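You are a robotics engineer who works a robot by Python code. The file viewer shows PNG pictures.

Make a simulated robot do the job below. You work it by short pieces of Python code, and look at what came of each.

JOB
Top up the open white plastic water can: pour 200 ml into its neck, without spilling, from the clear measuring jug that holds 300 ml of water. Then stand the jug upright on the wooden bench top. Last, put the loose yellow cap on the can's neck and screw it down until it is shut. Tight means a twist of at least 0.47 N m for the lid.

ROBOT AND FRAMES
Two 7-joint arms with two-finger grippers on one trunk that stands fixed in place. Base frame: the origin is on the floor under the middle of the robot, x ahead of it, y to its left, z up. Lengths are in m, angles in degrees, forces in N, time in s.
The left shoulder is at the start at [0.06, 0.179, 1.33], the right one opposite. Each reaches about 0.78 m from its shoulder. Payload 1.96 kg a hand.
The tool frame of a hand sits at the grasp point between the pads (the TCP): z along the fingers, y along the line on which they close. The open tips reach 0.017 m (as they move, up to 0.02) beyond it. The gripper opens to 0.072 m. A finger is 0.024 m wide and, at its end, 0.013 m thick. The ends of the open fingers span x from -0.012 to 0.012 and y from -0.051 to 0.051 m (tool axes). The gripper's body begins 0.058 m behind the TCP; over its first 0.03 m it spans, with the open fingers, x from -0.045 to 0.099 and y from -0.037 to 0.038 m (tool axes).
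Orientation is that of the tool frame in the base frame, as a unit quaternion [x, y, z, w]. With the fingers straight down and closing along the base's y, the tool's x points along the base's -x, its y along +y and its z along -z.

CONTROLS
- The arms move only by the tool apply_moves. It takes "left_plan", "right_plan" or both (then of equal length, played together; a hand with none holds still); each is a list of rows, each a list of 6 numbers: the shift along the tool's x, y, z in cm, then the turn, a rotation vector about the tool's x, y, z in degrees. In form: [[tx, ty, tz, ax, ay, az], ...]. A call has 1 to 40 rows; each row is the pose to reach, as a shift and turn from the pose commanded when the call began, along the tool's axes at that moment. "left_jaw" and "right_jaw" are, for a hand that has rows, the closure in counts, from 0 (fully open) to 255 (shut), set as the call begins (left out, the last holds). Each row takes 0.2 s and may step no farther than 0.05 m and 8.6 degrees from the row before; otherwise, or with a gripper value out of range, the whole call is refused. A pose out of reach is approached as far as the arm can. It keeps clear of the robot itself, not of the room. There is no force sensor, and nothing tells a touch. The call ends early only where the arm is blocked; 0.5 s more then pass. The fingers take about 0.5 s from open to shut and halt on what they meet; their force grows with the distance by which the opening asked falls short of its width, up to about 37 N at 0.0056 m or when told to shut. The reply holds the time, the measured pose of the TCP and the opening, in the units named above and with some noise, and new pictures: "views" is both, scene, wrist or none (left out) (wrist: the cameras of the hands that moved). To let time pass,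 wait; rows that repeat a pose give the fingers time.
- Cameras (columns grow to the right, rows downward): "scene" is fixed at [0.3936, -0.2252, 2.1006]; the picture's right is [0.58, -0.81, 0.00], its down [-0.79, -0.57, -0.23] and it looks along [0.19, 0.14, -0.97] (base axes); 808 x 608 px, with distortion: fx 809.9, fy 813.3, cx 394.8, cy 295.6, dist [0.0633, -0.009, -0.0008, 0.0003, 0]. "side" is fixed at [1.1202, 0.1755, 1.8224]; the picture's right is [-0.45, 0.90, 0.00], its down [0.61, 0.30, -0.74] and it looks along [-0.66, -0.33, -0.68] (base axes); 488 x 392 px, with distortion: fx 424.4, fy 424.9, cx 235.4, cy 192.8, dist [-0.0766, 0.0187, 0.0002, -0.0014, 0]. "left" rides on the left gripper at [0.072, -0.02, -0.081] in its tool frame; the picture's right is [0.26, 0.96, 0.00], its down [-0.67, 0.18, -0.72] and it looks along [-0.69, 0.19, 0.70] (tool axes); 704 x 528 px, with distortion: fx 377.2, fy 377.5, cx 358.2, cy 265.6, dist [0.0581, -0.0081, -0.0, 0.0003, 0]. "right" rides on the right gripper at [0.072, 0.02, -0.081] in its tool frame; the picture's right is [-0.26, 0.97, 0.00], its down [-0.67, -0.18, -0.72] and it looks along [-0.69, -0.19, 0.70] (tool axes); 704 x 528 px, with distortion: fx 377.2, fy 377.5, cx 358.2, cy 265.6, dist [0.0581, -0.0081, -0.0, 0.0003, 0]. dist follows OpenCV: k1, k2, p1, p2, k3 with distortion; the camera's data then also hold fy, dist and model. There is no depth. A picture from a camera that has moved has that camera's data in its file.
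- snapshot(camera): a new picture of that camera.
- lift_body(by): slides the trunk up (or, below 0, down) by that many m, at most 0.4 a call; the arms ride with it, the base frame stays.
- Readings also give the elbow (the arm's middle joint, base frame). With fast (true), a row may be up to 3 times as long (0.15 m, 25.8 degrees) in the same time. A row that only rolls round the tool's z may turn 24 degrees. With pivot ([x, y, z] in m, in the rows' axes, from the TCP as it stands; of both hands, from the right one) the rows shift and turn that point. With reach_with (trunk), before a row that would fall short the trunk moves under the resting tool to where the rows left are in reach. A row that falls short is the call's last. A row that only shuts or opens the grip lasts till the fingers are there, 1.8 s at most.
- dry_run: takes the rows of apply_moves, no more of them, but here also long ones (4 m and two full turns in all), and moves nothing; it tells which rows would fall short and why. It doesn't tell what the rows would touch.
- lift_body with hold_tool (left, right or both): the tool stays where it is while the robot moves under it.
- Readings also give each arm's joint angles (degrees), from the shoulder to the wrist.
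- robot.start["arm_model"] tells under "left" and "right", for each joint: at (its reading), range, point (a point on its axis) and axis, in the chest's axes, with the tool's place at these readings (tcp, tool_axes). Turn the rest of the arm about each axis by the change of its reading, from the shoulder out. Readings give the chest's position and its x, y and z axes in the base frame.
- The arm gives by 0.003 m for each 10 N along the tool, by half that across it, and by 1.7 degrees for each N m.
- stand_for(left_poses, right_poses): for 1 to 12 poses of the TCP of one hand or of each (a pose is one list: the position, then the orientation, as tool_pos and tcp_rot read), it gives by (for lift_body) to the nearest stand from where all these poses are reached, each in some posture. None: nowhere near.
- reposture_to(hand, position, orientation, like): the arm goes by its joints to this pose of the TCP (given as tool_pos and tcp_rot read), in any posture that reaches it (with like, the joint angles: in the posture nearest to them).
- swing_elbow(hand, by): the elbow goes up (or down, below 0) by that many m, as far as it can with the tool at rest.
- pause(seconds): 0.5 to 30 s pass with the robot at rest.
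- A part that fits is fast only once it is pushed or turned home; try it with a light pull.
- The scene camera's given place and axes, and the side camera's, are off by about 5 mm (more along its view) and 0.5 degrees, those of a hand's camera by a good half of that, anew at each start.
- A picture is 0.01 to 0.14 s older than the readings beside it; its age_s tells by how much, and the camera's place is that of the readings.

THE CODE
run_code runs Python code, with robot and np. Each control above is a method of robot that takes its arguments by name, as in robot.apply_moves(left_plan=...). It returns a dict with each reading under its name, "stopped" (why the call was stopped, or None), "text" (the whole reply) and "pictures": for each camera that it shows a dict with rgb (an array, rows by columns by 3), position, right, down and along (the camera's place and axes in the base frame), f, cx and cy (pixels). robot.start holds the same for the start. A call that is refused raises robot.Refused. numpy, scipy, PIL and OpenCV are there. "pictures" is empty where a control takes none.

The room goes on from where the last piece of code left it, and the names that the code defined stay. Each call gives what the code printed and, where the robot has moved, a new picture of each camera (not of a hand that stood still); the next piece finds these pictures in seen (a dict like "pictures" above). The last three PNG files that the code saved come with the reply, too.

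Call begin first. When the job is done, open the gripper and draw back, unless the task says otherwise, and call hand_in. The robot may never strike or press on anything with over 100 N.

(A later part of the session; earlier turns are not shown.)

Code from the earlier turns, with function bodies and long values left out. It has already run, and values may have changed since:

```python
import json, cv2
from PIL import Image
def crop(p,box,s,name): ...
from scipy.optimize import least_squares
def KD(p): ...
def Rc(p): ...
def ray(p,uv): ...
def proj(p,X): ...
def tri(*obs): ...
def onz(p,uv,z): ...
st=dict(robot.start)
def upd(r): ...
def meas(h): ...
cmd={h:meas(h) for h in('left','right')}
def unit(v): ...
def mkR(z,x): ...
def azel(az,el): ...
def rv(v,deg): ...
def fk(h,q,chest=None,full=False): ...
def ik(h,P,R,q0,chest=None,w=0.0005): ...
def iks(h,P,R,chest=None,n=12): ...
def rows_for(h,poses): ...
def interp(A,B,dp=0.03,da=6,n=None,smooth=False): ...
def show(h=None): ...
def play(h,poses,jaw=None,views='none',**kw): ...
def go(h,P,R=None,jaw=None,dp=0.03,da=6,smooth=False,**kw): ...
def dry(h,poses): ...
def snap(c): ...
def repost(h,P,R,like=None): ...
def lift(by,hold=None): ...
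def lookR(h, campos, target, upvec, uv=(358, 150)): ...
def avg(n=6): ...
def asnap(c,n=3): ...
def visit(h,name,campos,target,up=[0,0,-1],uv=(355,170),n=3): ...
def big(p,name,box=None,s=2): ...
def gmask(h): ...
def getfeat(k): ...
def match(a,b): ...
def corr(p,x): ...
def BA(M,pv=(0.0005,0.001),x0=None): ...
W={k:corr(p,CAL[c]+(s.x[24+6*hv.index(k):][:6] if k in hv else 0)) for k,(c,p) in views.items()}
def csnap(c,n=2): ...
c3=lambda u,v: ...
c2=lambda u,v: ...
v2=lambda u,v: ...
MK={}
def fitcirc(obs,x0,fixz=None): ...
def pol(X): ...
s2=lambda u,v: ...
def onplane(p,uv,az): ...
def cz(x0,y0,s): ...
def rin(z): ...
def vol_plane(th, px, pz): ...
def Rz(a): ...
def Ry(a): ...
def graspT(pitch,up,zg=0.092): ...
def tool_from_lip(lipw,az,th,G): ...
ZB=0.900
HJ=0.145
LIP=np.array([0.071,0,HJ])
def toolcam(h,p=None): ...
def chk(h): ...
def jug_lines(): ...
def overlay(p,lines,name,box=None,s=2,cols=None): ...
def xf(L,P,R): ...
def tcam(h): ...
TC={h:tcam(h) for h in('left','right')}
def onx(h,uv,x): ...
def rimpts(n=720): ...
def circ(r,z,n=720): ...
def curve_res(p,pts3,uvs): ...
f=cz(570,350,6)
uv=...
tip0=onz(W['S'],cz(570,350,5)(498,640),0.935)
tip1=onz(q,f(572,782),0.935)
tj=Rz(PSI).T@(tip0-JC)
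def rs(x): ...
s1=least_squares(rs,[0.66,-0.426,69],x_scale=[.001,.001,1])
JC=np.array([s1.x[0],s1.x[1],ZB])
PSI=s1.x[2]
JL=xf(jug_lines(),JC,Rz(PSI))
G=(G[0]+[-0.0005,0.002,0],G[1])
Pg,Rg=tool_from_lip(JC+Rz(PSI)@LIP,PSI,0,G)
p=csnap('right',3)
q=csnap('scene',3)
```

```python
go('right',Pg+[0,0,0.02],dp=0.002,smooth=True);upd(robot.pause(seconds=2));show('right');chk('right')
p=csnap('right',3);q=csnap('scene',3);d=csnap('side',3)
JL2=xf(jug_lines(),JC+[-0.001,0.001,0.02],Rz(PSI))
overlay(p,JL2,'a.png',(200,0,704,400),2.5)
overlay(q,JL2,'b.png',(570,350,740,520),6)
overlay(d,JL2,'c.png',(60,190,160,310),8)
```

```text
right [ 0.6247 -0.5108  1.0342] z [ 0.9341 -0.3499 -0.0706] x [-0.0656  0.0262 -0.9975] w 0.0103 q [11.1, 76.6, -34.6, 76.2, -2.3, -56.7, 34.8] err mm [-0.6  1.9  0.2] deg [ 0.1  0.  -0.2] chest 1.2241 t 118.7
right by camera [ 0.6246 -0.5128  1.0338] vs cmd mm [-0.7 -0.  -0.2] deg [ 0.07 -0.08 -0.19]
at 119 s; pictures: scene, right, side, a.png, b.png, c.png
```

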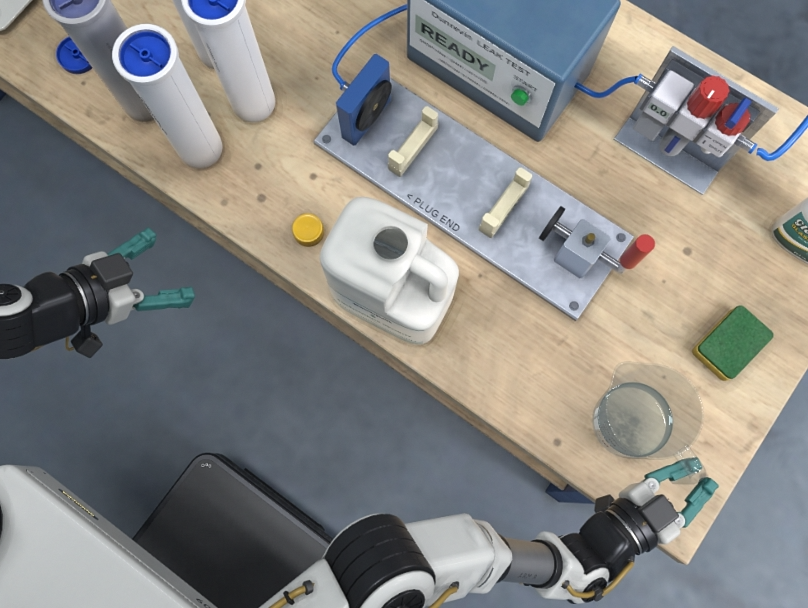

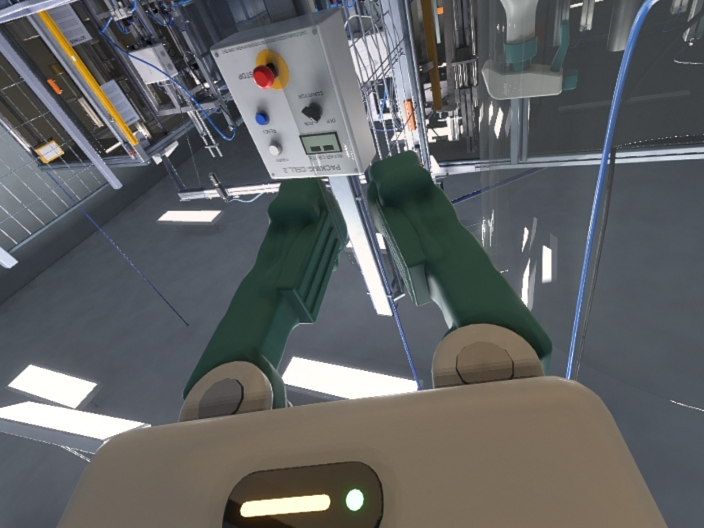

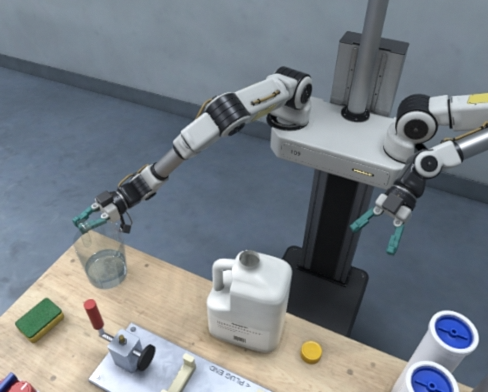

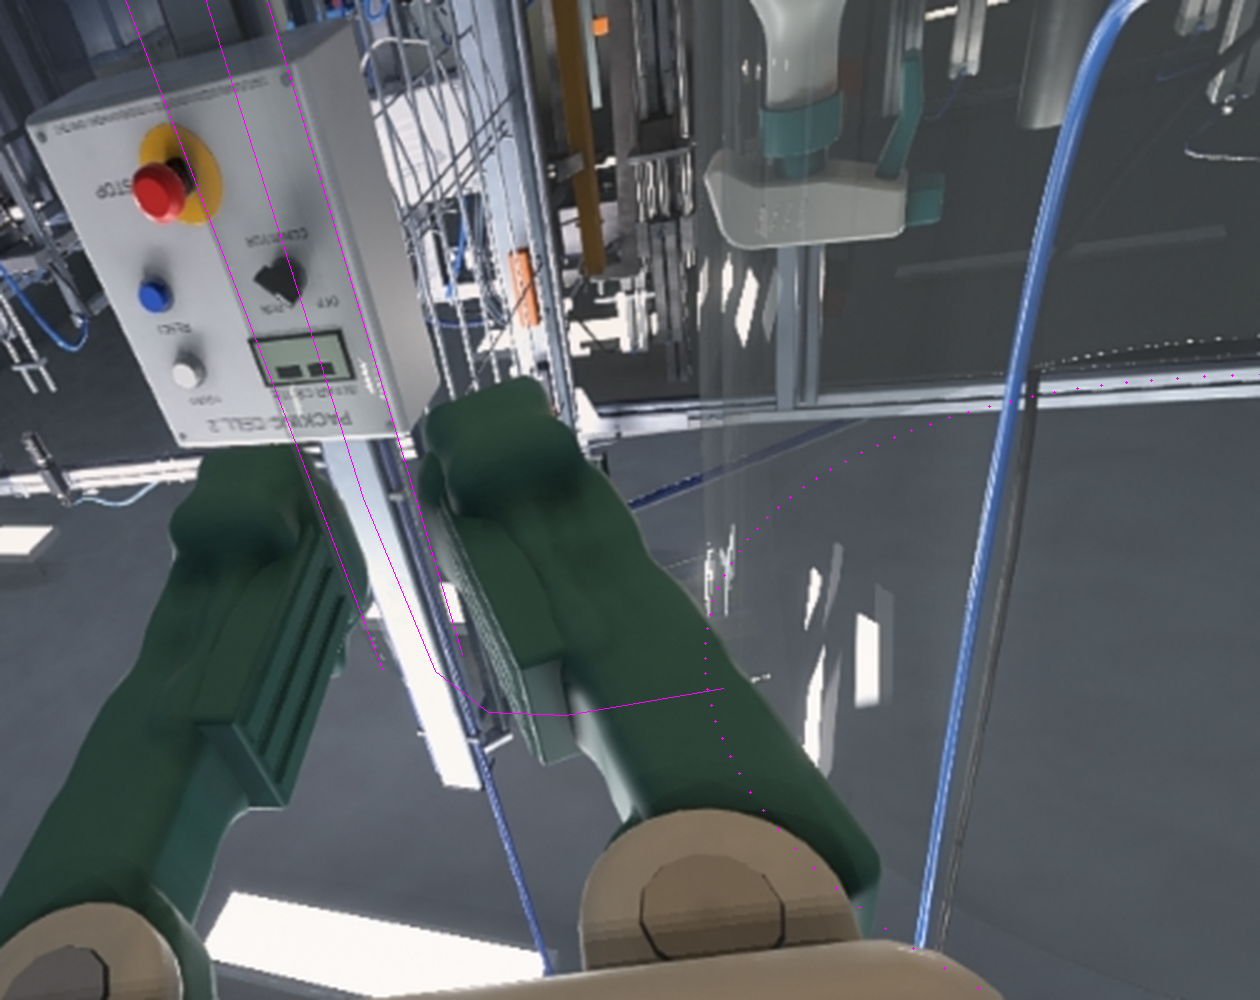

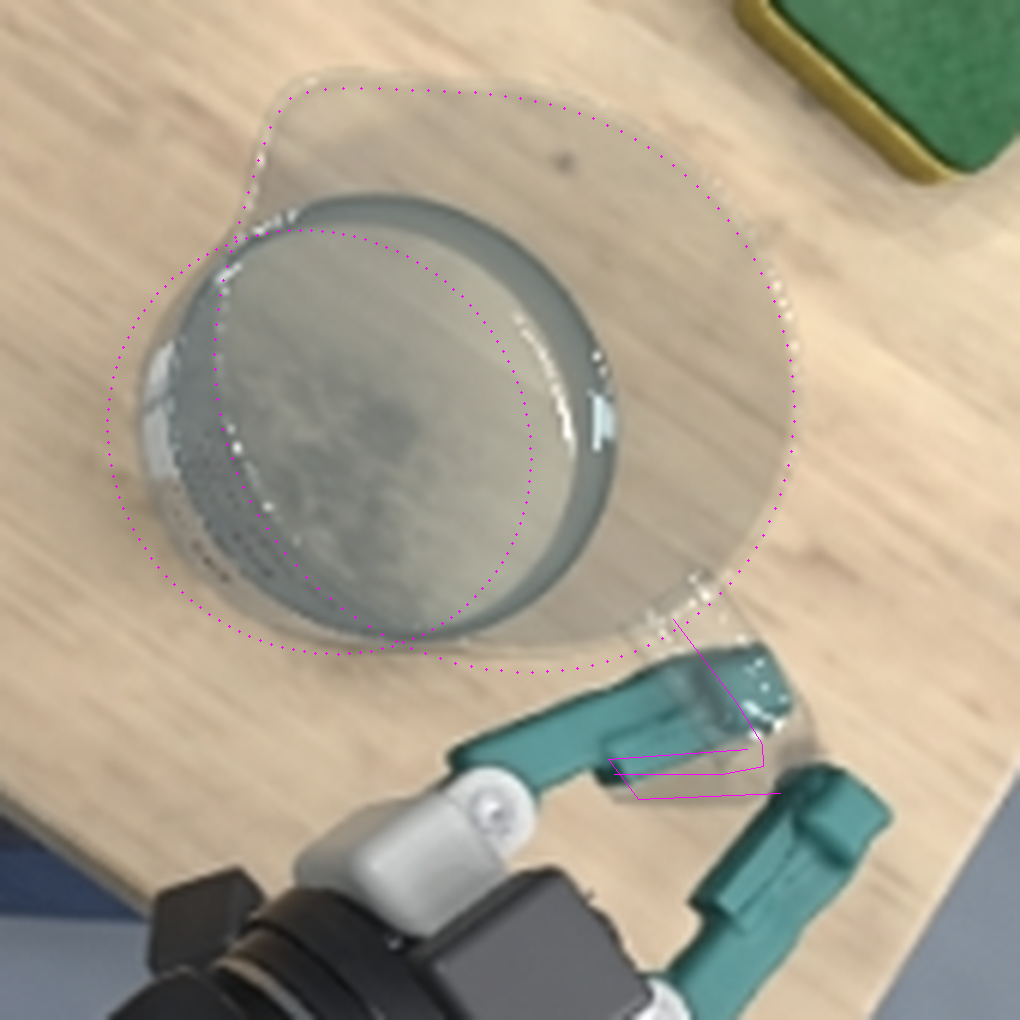

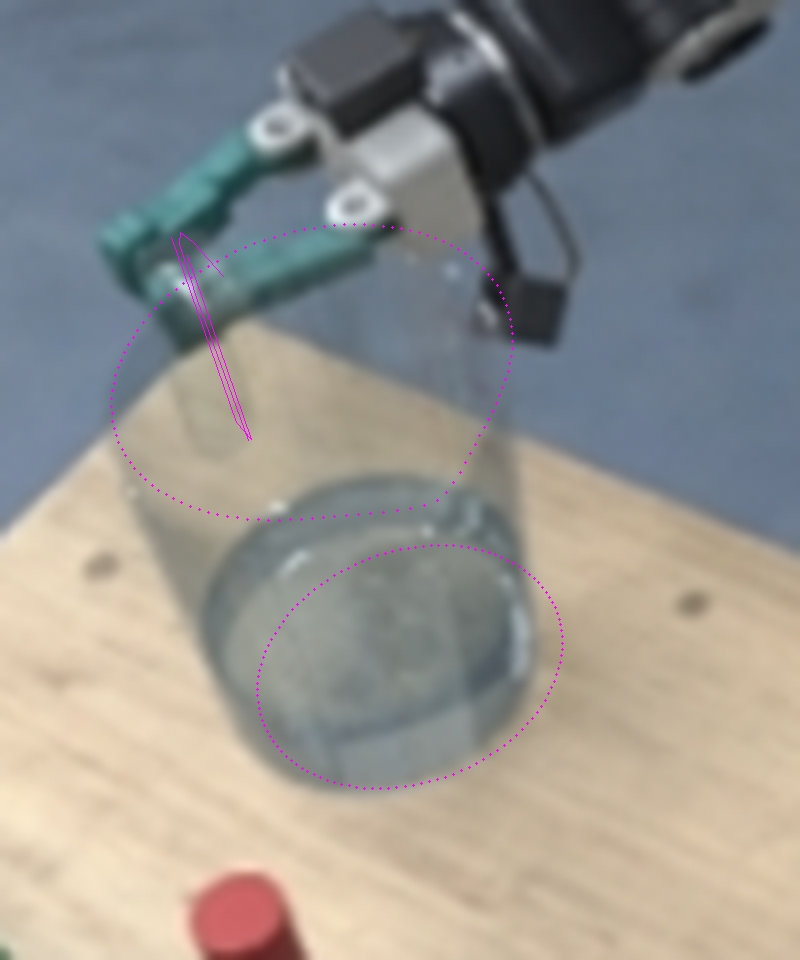

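```python
pB,qB=p,q
for i in range(3): upd(robot.pause(seconds=5));print(st['right_width'])
p=csnap('right',3);q=csnap('scene',3)
def side2(a,b,box,s,name):
    A=Image.fromarray(a['rgb']).crop(box);B=Image.fromarray(b['rgb']).crop(box);D=Image.fromarray(np.clip(128+4*(a['rgb'].astype(int)-b['rgb']),0,255).astype(np.uint8)).crop(box)
    im=Image.new('RGB',(A.width*3,A.height));[im.paste(x,(i*A.width,0)) for i,x in enumerate((A,B,D))];im.resize((int(im.width*s),int(im.height*s)),Image.LANCZOS).save(name)
side2(qB,q,(580,350,730,520),3.3,'a.png');side2(pB,p,(450,0,704,450),2,'b.png')
```

```text
0.0103
0.0103
0.0103
at 134 s; pictures: scene, side, a.png, b.png
```

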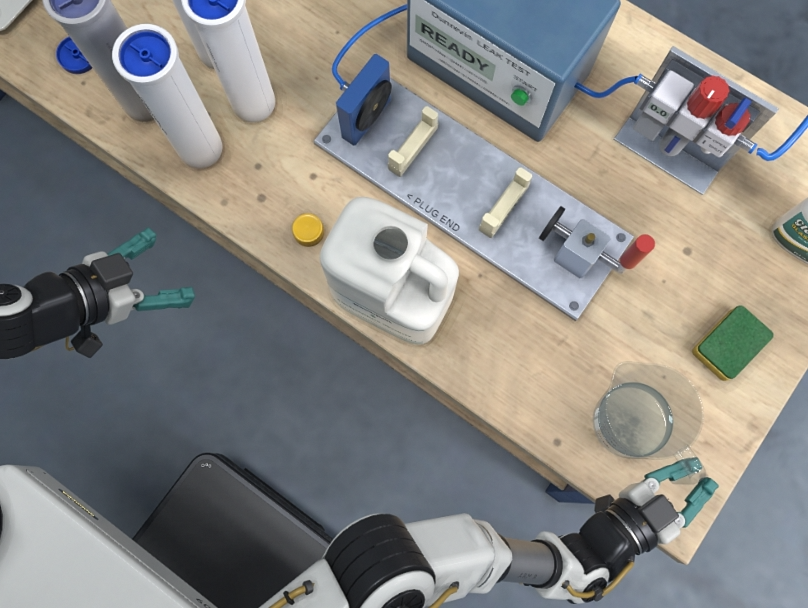

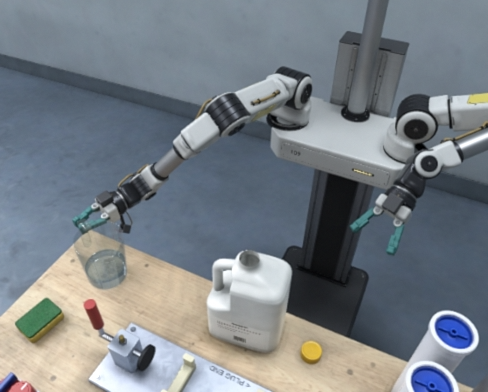

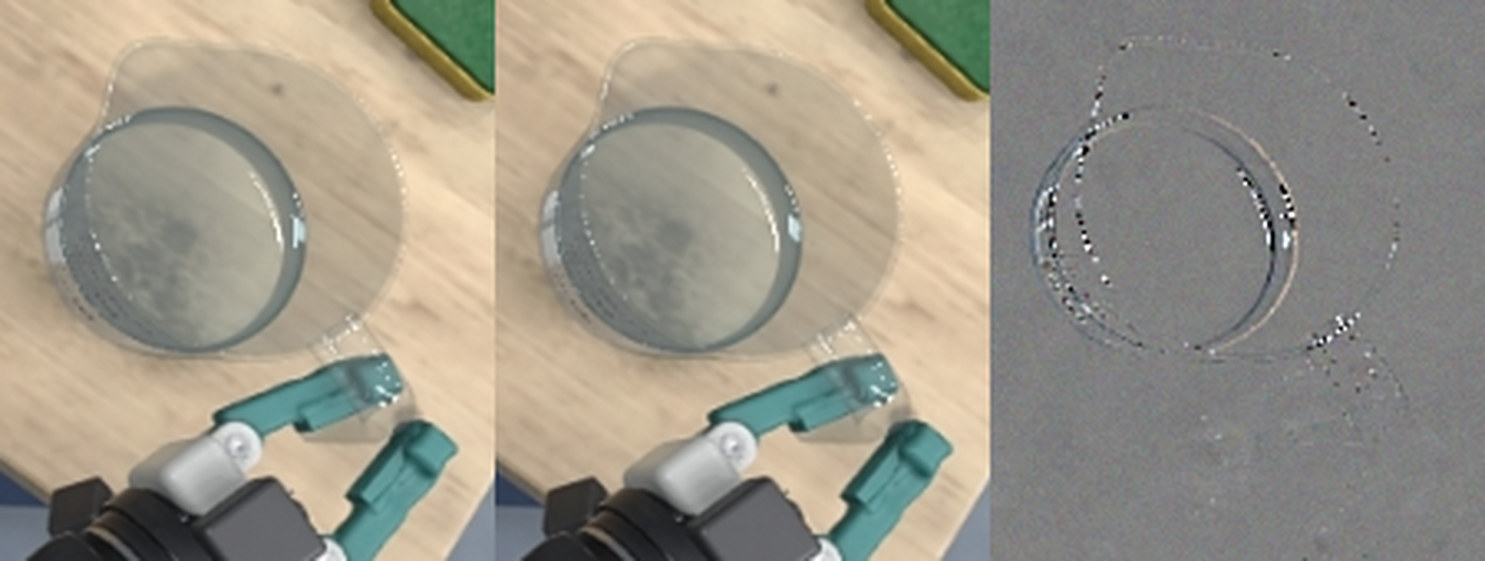

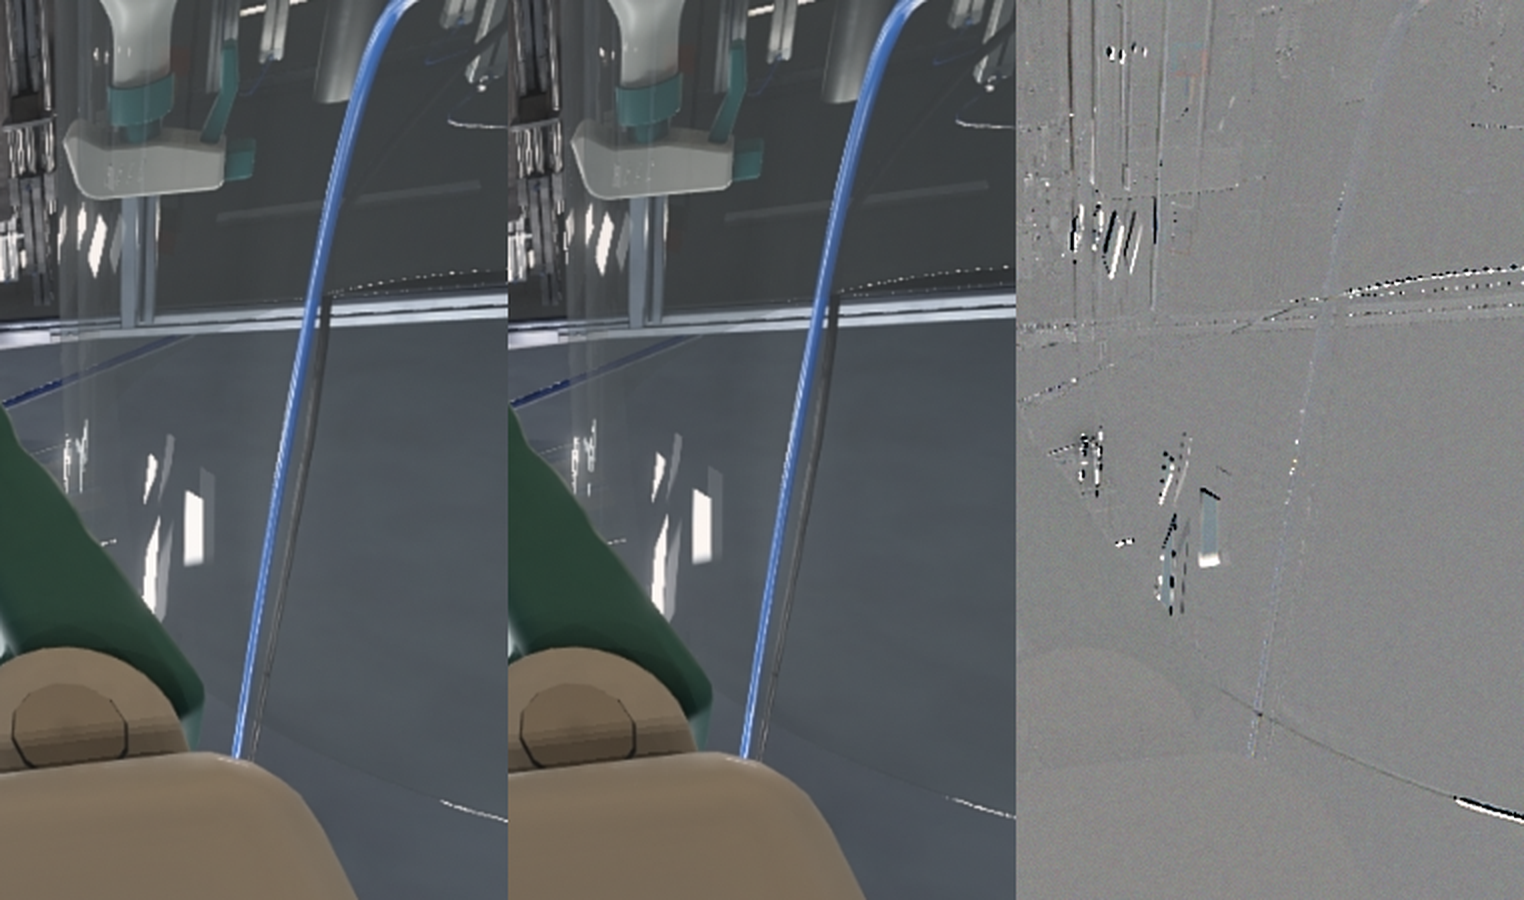

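```python
NC=np.array([0.6269,-0.0433,1.1554])
def onvp(p,uv,P,az):
    n=azel(az+90,0);o,d=ray(p,uv);return o+d*((P-o)@n)/(d@n)
print('can handle top (V10): dist, z')
for u in[(600,262),(540,259),(480,249),(430,222),(385,175),(350,90),(325,10),(597,275),(640,293),(656,325)]:
    X=onvp(W['V10'],c2(*u),NC,-80);print(u,np.round([(X-NC)@azel(-80,0),X[2]],4))
print('left shoulder (L3)')
for u in[(785,330),(850,317),(950,298),(1020,280),(1060,235)]:
    X=onvp(W['L3'],c2(*u),NC,-80);print(u,np.round([(X-NC)@azel(-80,0),X[2]],4))
JC0=np.array([0.6622,-0.426,0.9]);PS0=72.7
print('spout profile')
for u in[(760,185),(810,262),(850,312),(880,338),(930,355),(975,378)]:
    X=onvp(W['V6'],c3(*u),JC0,PS0);print(u,np.round([(X-JC0)@azel(PS0,0),X[2]-0.9],4))
def jpose(lipw,az,th): return tool_from_lip(np.array(lipw,float),az,th,G)
lipnow=JC+Rz(PSI)@LIP+[0,0,0.02]
keys=[(lipnow+[0,0.02,0.08],PSI+3,15),([0.64,-0.22,1.21],92,30),([0.632,-0.10,1.21],100,42),([0.628,-0.05,1.175],100,52),([0.628,-0.05,1.165],100,62),([0.628,-0.05,1.165],100,78)]
path=[];A=cmd['right']
for k in keys: B=jpose(*k);path+=interp(A,B,0.04,7);A=B;print(k[2],B[0],B[0]-0.188*B[1][:,2])
print(len(path));dry('right',path)
q_=np.array(st['right_joint angles'])
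for i,(P,R) in enumerate(path):
    q_,e=ik('right',P,R,q_,w=0.002)
    if i%3==0:print(np.round(q_),round(e,2))
big(W['V6'],'a.png',(400,40,520,160),9);big(W['V2'],'b.png',(340,150,470,340),6)
```

```text
can handle top (V10): dist, z
(600, 262) [0.0317 1.1328]
(540, 259) [0.0481 1.1282]
(480, 249) [0.0632 1.1219]
(430, 222) [0.0737 1.1121]
(385, 175) [0.0808 1.0979]
(350, 90) [0.0821 1.0754]
(325, 10) [0.0813 1.0552]
(597, 275) [0.0337 1.1362]
(640, 293) [0.0231 1.1441]
(656, 325) [0.0214 1.1542]
left shoulder (L3)
(785, 330) [-0.0255  1.1467]
(850, 317) [-0.0444  1.1417]
(950, 298) [-0.0701  1.1351]
(1020, 280) [-0.0857  1.1299]
(1060, 235) [-0.0918  1.1187]
spout profile
(760, 185) [0.0503 0.039 ]
(810, 262) [0.0523 0.0754]
(850, 312) [0.0549 0.0981]
(880, 338) [0.0579 0.1108]
(930, 355) [0.065  0.1237]
(975, 378) [0.0703 0.1365]
15 [ 0.6328 -0.4979  1.1579] [ 0.4547 -0.4389  1.1706]
30 [ 0.6435 -0.3788  1.2659] [ 0.4559 -0.3788  1.2773]
42 [ 0.655  -0.2419  1.2977] [ 0.4688 -0.2658  1.3074]
52 [ 0.648  -0.1747  1.2863] [ 0.4615 -0.1971  1.2944]
62 [ 0.6443 -0.1538  1.2966] [ 0.4576 -0.175   1.3027]
78 [ 0.6373 -0.1141  1.3204] [ 0.4504 -0.134   1.3232]
20
every row is in reach
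[  9.  73. -37.  79.  -5. -55.  34.] 0.0
[  3.  61. -45.  86. -13. -51.  31.] 0.0
[ -6.  50. -49.  93. -25. -55.  28.] 0.0
[-17.  42. -54.  97. -34. -55.  23.] 0.0
[-32.  36. -56. 101. -33. -49.  12.] 0.0
[-50.  38. -64. 106. -20. -44.  -9.] 0.0
[-61.  41. -72. 107. -16. -40. -21.] 0.0
at 134 s; pictures: scene, side, a.png, b.png
```

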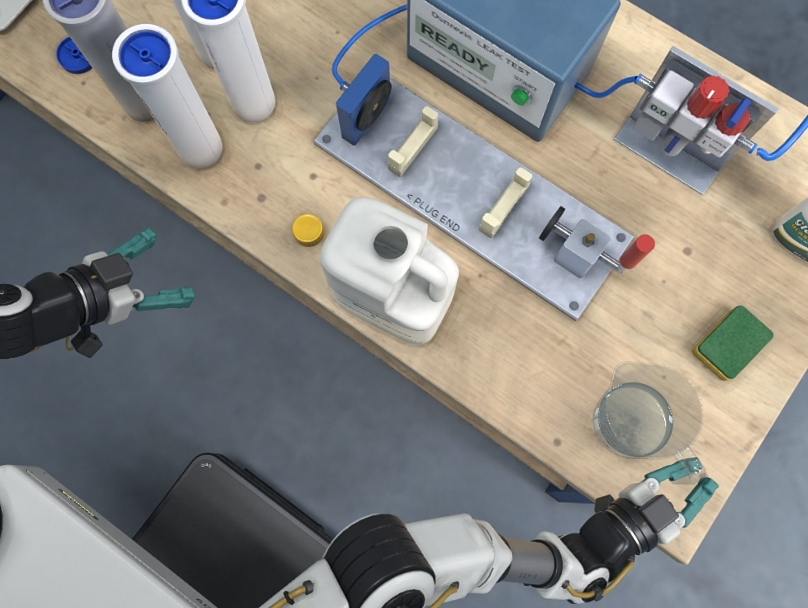

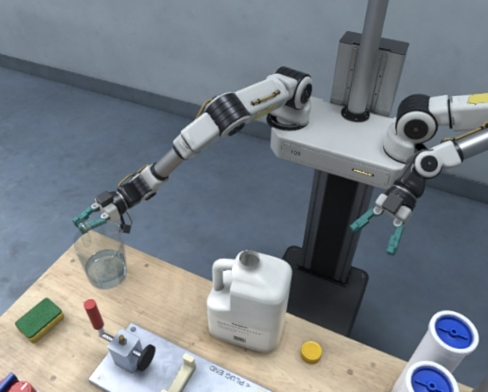

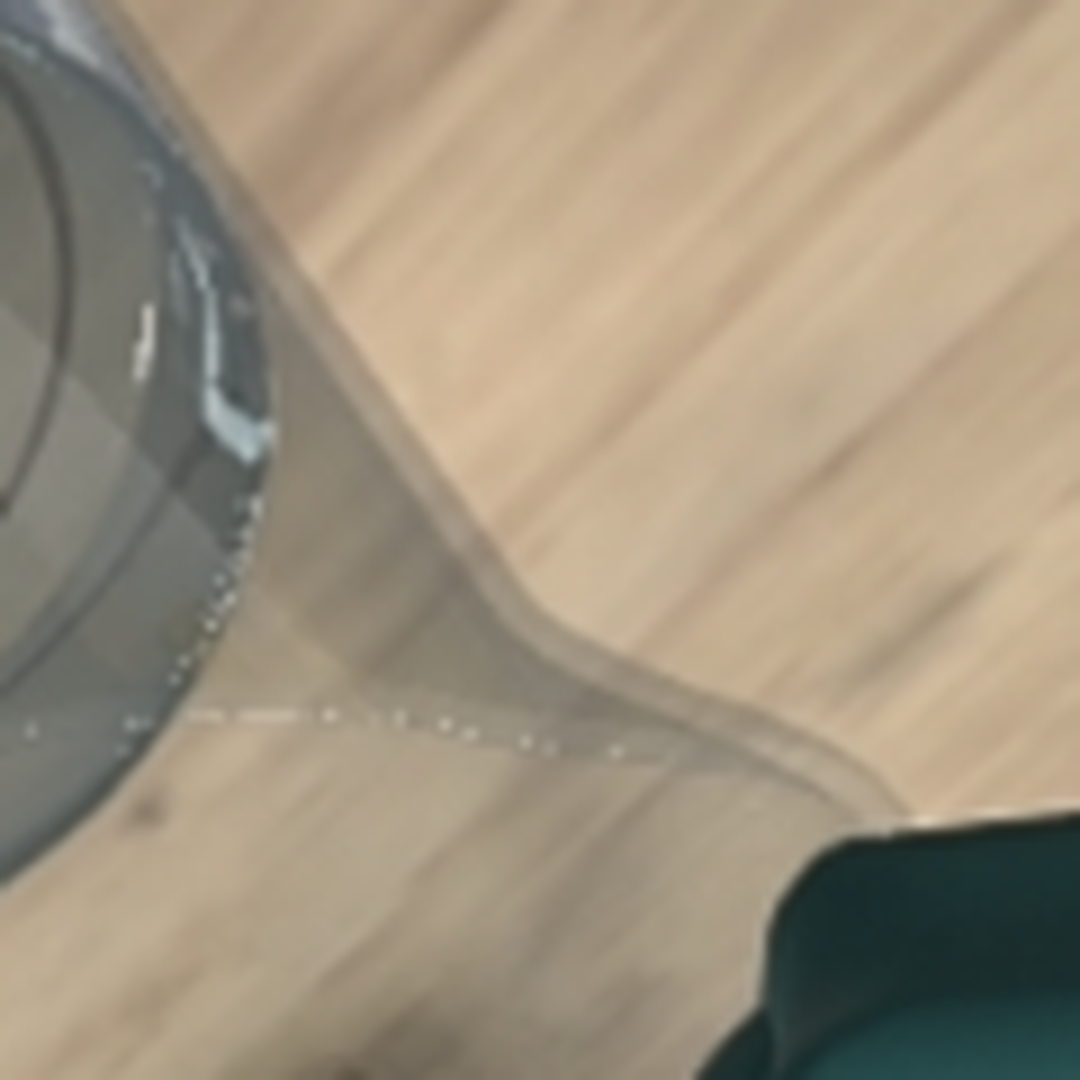

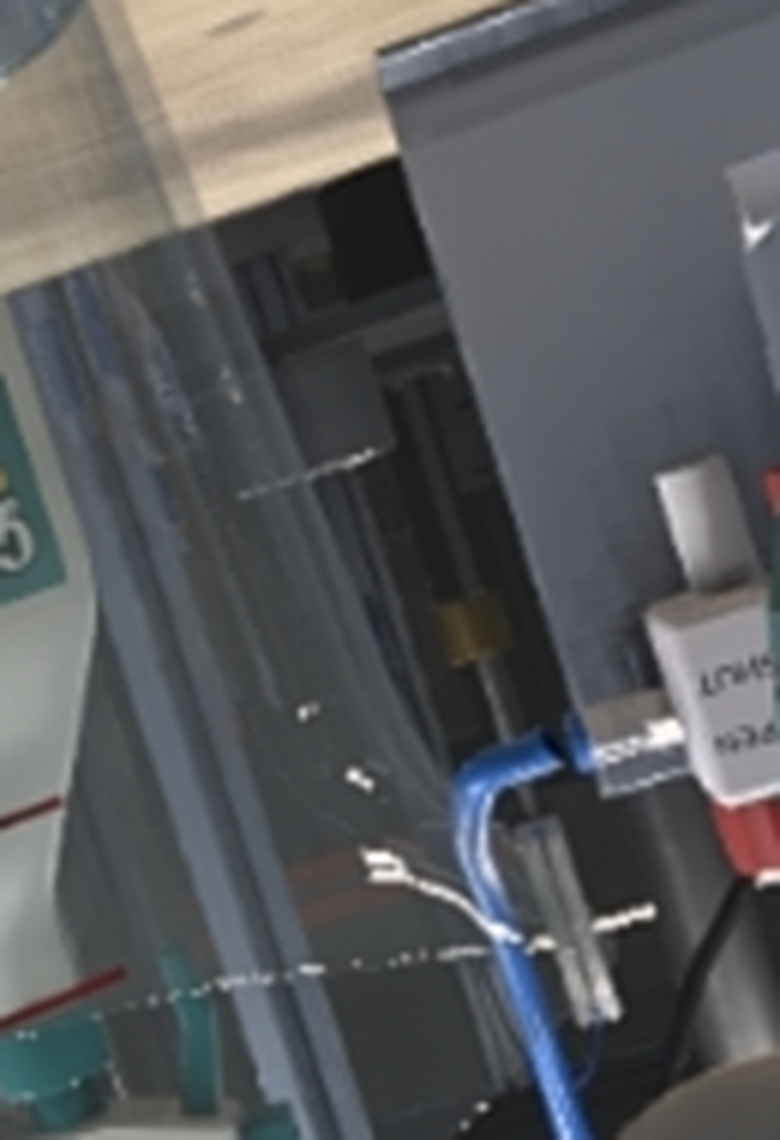

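```python
def smooth_s(n):
    s=np.arange(1,n+1)/n;return s**3*(10-15*s+6*s*s)
jst=[np.array(lipnow),PSI,0.]
def jmove(lip=None,az=None,th=None,n=25,**kw):
    global jst
    B=[jst[0] if lip is None else np.array(lip,float),jst[1] if az is None else az,jst[2] if th is None else th]
    path=[jpose(*[a+(b-a)*s for a,b in zip(jst,B)]) for s in smooth_s(n)]
    r=robot.dry_run(right_plan=rows_for('right',path))
    if 'every row' not in r['text']: print('DRY',r['text']);return None
    r=play('right',path,**kw);jst=B;return r
jmove(lipnow+[-0.01,0.02,0.10],PSI+5,15,n=25);show('right')
jmove([0.638,-0.20,1.21],95,30,n=35);upd(robot.pause(seconds=1));show('right');chk('right')
```

```text
right [ 0.6296 -0.4973  1.1771] z [ 0.9568 -0.2832 -0.0662] x [-0.1337 -0.2261 -0.9649] w 0.0103 q [3.7, 57.0, -44.3, 87.3, -18.4, -52.5, 32.8] err mm [ 1.2  2.3 -0.8] deg [ 0.2 -0.1 -0.2] chest 1.2241 t 138.8
right [ 0.6507 -0.3567  1.2654] z [ 0.9966  0.0534 -0.0626] x [-0.0275 -0.501  -0.865 ] w 0.0098 q [-12.2, 42.3, -50.3, 95.0, -36.1, -56.0, 26.4] err mm [ 0.8  1.7 -0.5] deg [0.1 0.1 0.1] chest 1.2232 t 146.9
right by camera [ 0.6498 -0.3578  1.2664] vs cmd mm [-0.   0.6  0.5] deg [ 0.14  0.11 -0.14]
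at 147 s; pictures: scene, right, side
```

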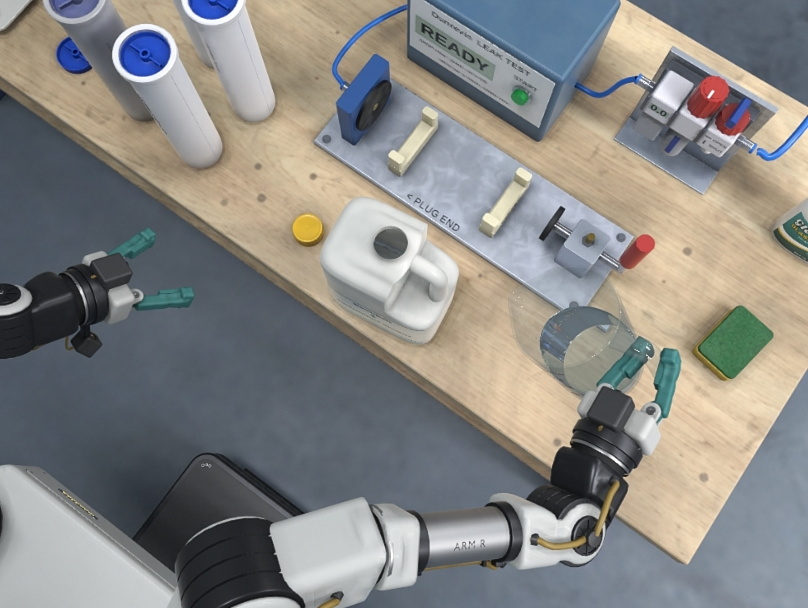

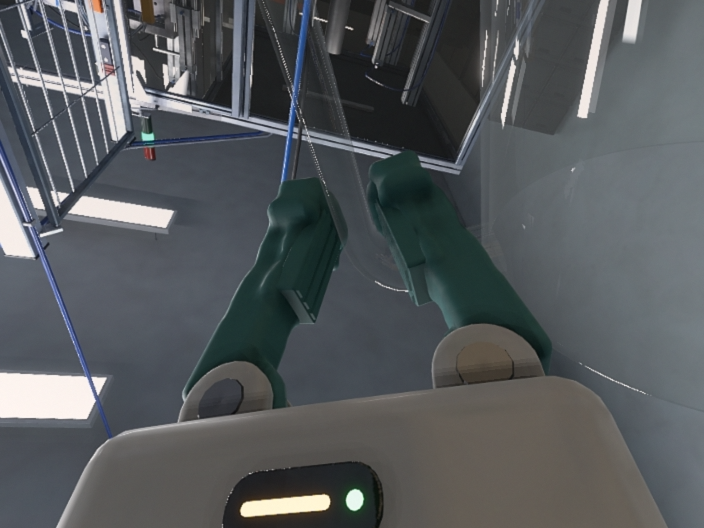

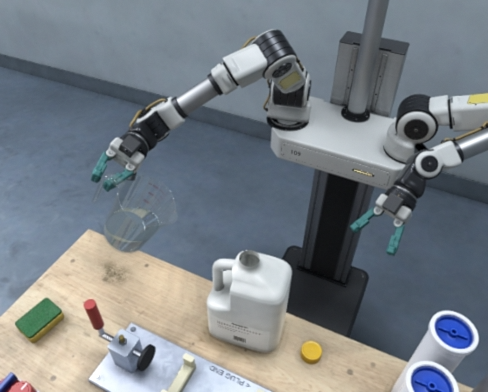

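```python
def lookR2(h,campos,target,uv,down=[0,0,1]):
    dt=ray(TC[h],uv)[1];A=mkR(dt,TC[h]['down']);B=mkR(np.array(target)-np.array(campos),down);R=B@A.T
    return np.array(campos)-R@TC[h]['position'],R
def lgo(campos,target,uv,h='left',**kw):
    P,R=lookR2(h,campos,target,uv);path=interp(cmd[h],(P,R),0.025,6)
    r=robot.dry_run(**{h+'_plan':rows_for(h,path)});print(P,R[:,2],r['text'])
    if 'every row' in r['text']: play(h,path,**kw);return True
go('left',cmd['left'][0]+[0,0,0.10])
lgo([0.40,0.03,1.25],[0.625,-0.085,1.17],(350,90),jaw=255)
jmove([0.632,-0.075,1.205],100,42,n=30);upd(robot.pause(seconds=2));show()
l=csnap('left',3);q=csnap('scene',3);d=csnap('side',3)
def jugw(T=None):
    P,R=cmd['right'];Gp,GR=G if T is None else T;Rj=R@GR.T;return P-Rj@Gp,Rj
MJ={k:Rz(PS0).T@(v-JC0) for k,v in MK.items()}
def jl2():
    return jug_lines()+[np.array([MJ[k+'a'],MJ[k+'b']]) for k in('125','250','500','750','1000')]+[np.array([[0.0495,0,0],[0.056,0,0.098],[0.058,0,0.11],[0.065,0,0.124],[0.07,0,0.137],[0.071,0,0.145]])]
NL=[circ(0.021,0,60)+NC]
LL=xf(jl2(),*jugw())+NL
overlay(l,LL,'a.png',(150,0,520,260),3.5);overlay(q,LL,'b.png',(360,190,560,380),5);overlay(d,LL,'c.png',(150,150,300,290),6)
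```

```text
[ 0.497  -0.0165  1.2575] [ 0.7024 -0.3467 -0.6217] every row is in reach
left [ 0.4948 -0.0169  1.2557] z [ 0.7061 -0.3499 -0.6156] x [-0.4196  0.4936 -0.7618] w 0.0 q [57.6, 36.5, 98.5, 118.7, 94.7, -33.1, -133.1] err mm [-2.2 -0.4 -1.8] deg [-0.2 -0.4 -0.1] chest 1.2241 t 159.4
right [ 0.6557 -0.2152  1.292 ] z [ 0.9908  0.1244 -0.0541] x [ 0.0435 -0.6692 -0.7418] w 0.0098 q [-35.0, 33.9, -54.2, 103.1, -29.0, -45.5, 6.8] err mm [ 0.7  1.7 -0.7] deg [ 0.   0.1 -0.2] chest 1.2241 t 159.4
at 159 s; pictures: scene, right, left, side, a.png, b.png, c.png
```

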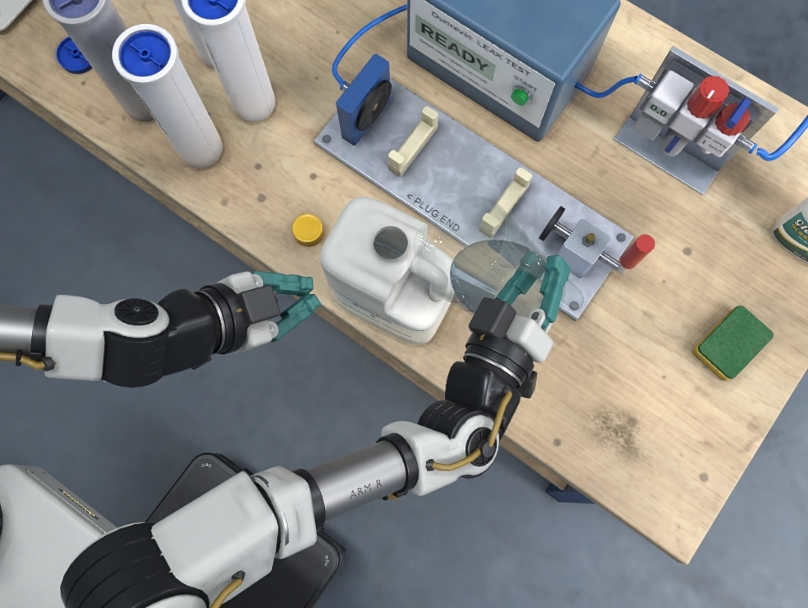

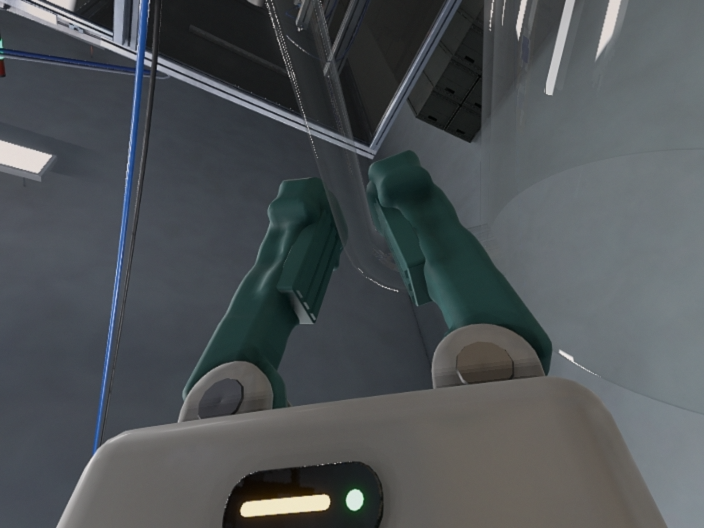

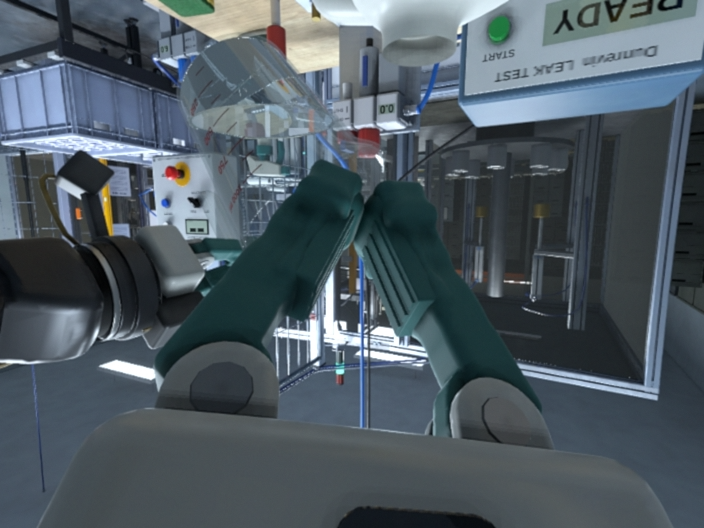

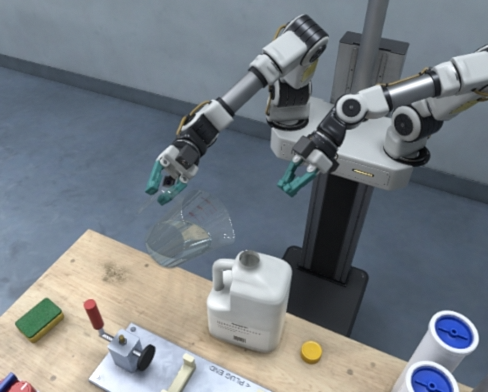

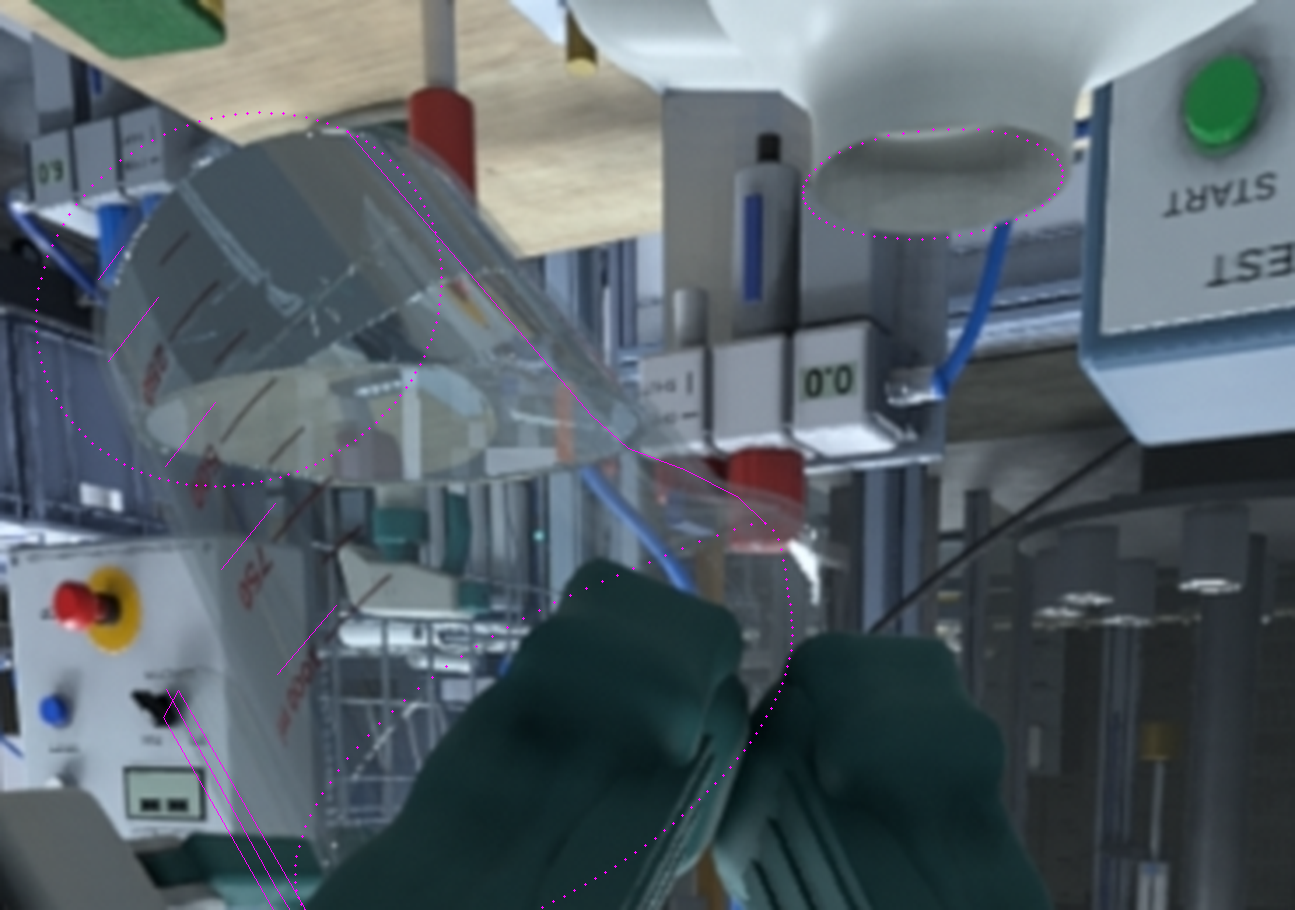

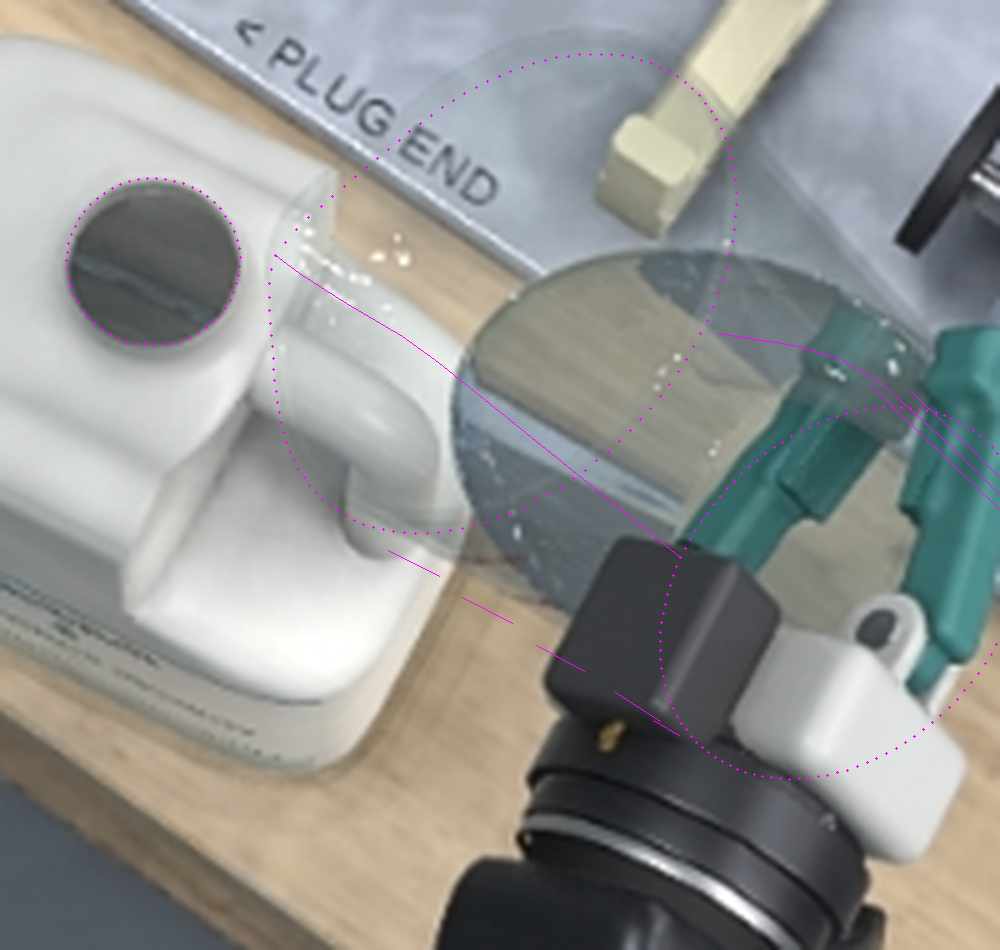

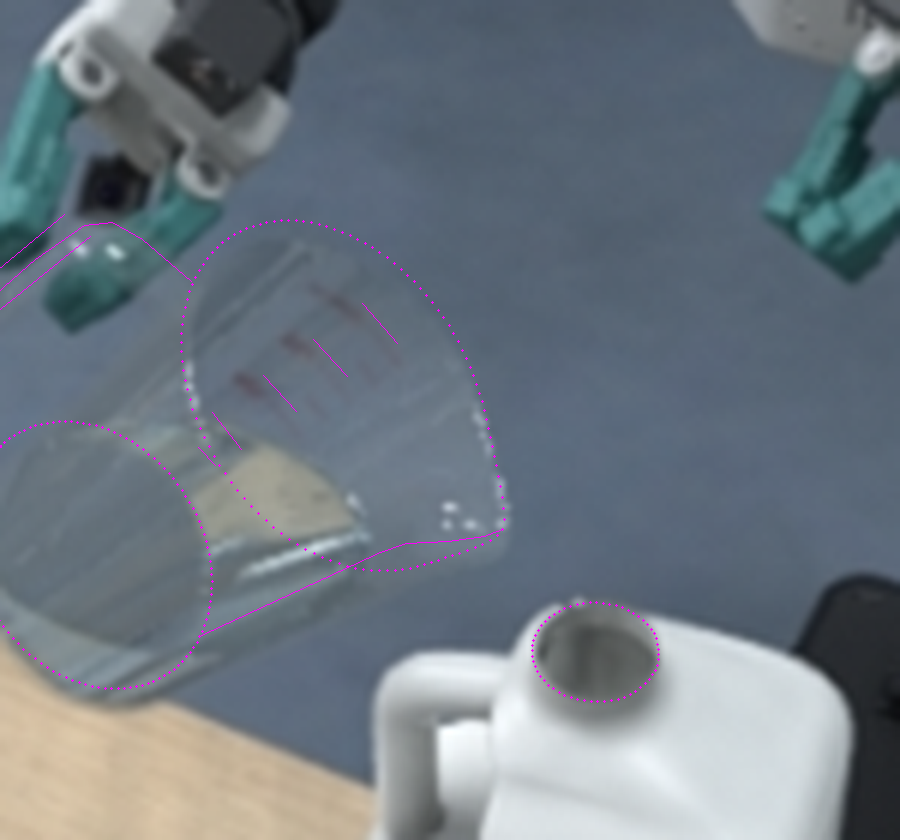

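```python
r_=csnap('right',4)
def enh(p,name,box,s,clip=3.0,flip=False):
    im=p['rgb'][box[1]:box[3],box[0]:box[2]];im=cv2.resize(im,None,fx=s,fy=s,interpolation=cv2.INTER_CUBIC)
    lab=cv2.cvtColor(im,cv2.COLOR_RGB2LAB);lab[...,0]=cv2.createCLAHE(clip,(4,4)).apply(lab[...,0]);Image.fromarray(cv2.cvtColor(lab,cv2.COLOR_LAB2RGB)).save(name)
enh(r_,'a.png',(440,100,704,440),3.5,5)
enh(q,'b.png',(400,185,530,315),8,3)
big(l,'c.png',(170,25,310,215),6)
```

```text
at 159 s; pictures: a.png, b.png, c.png
```

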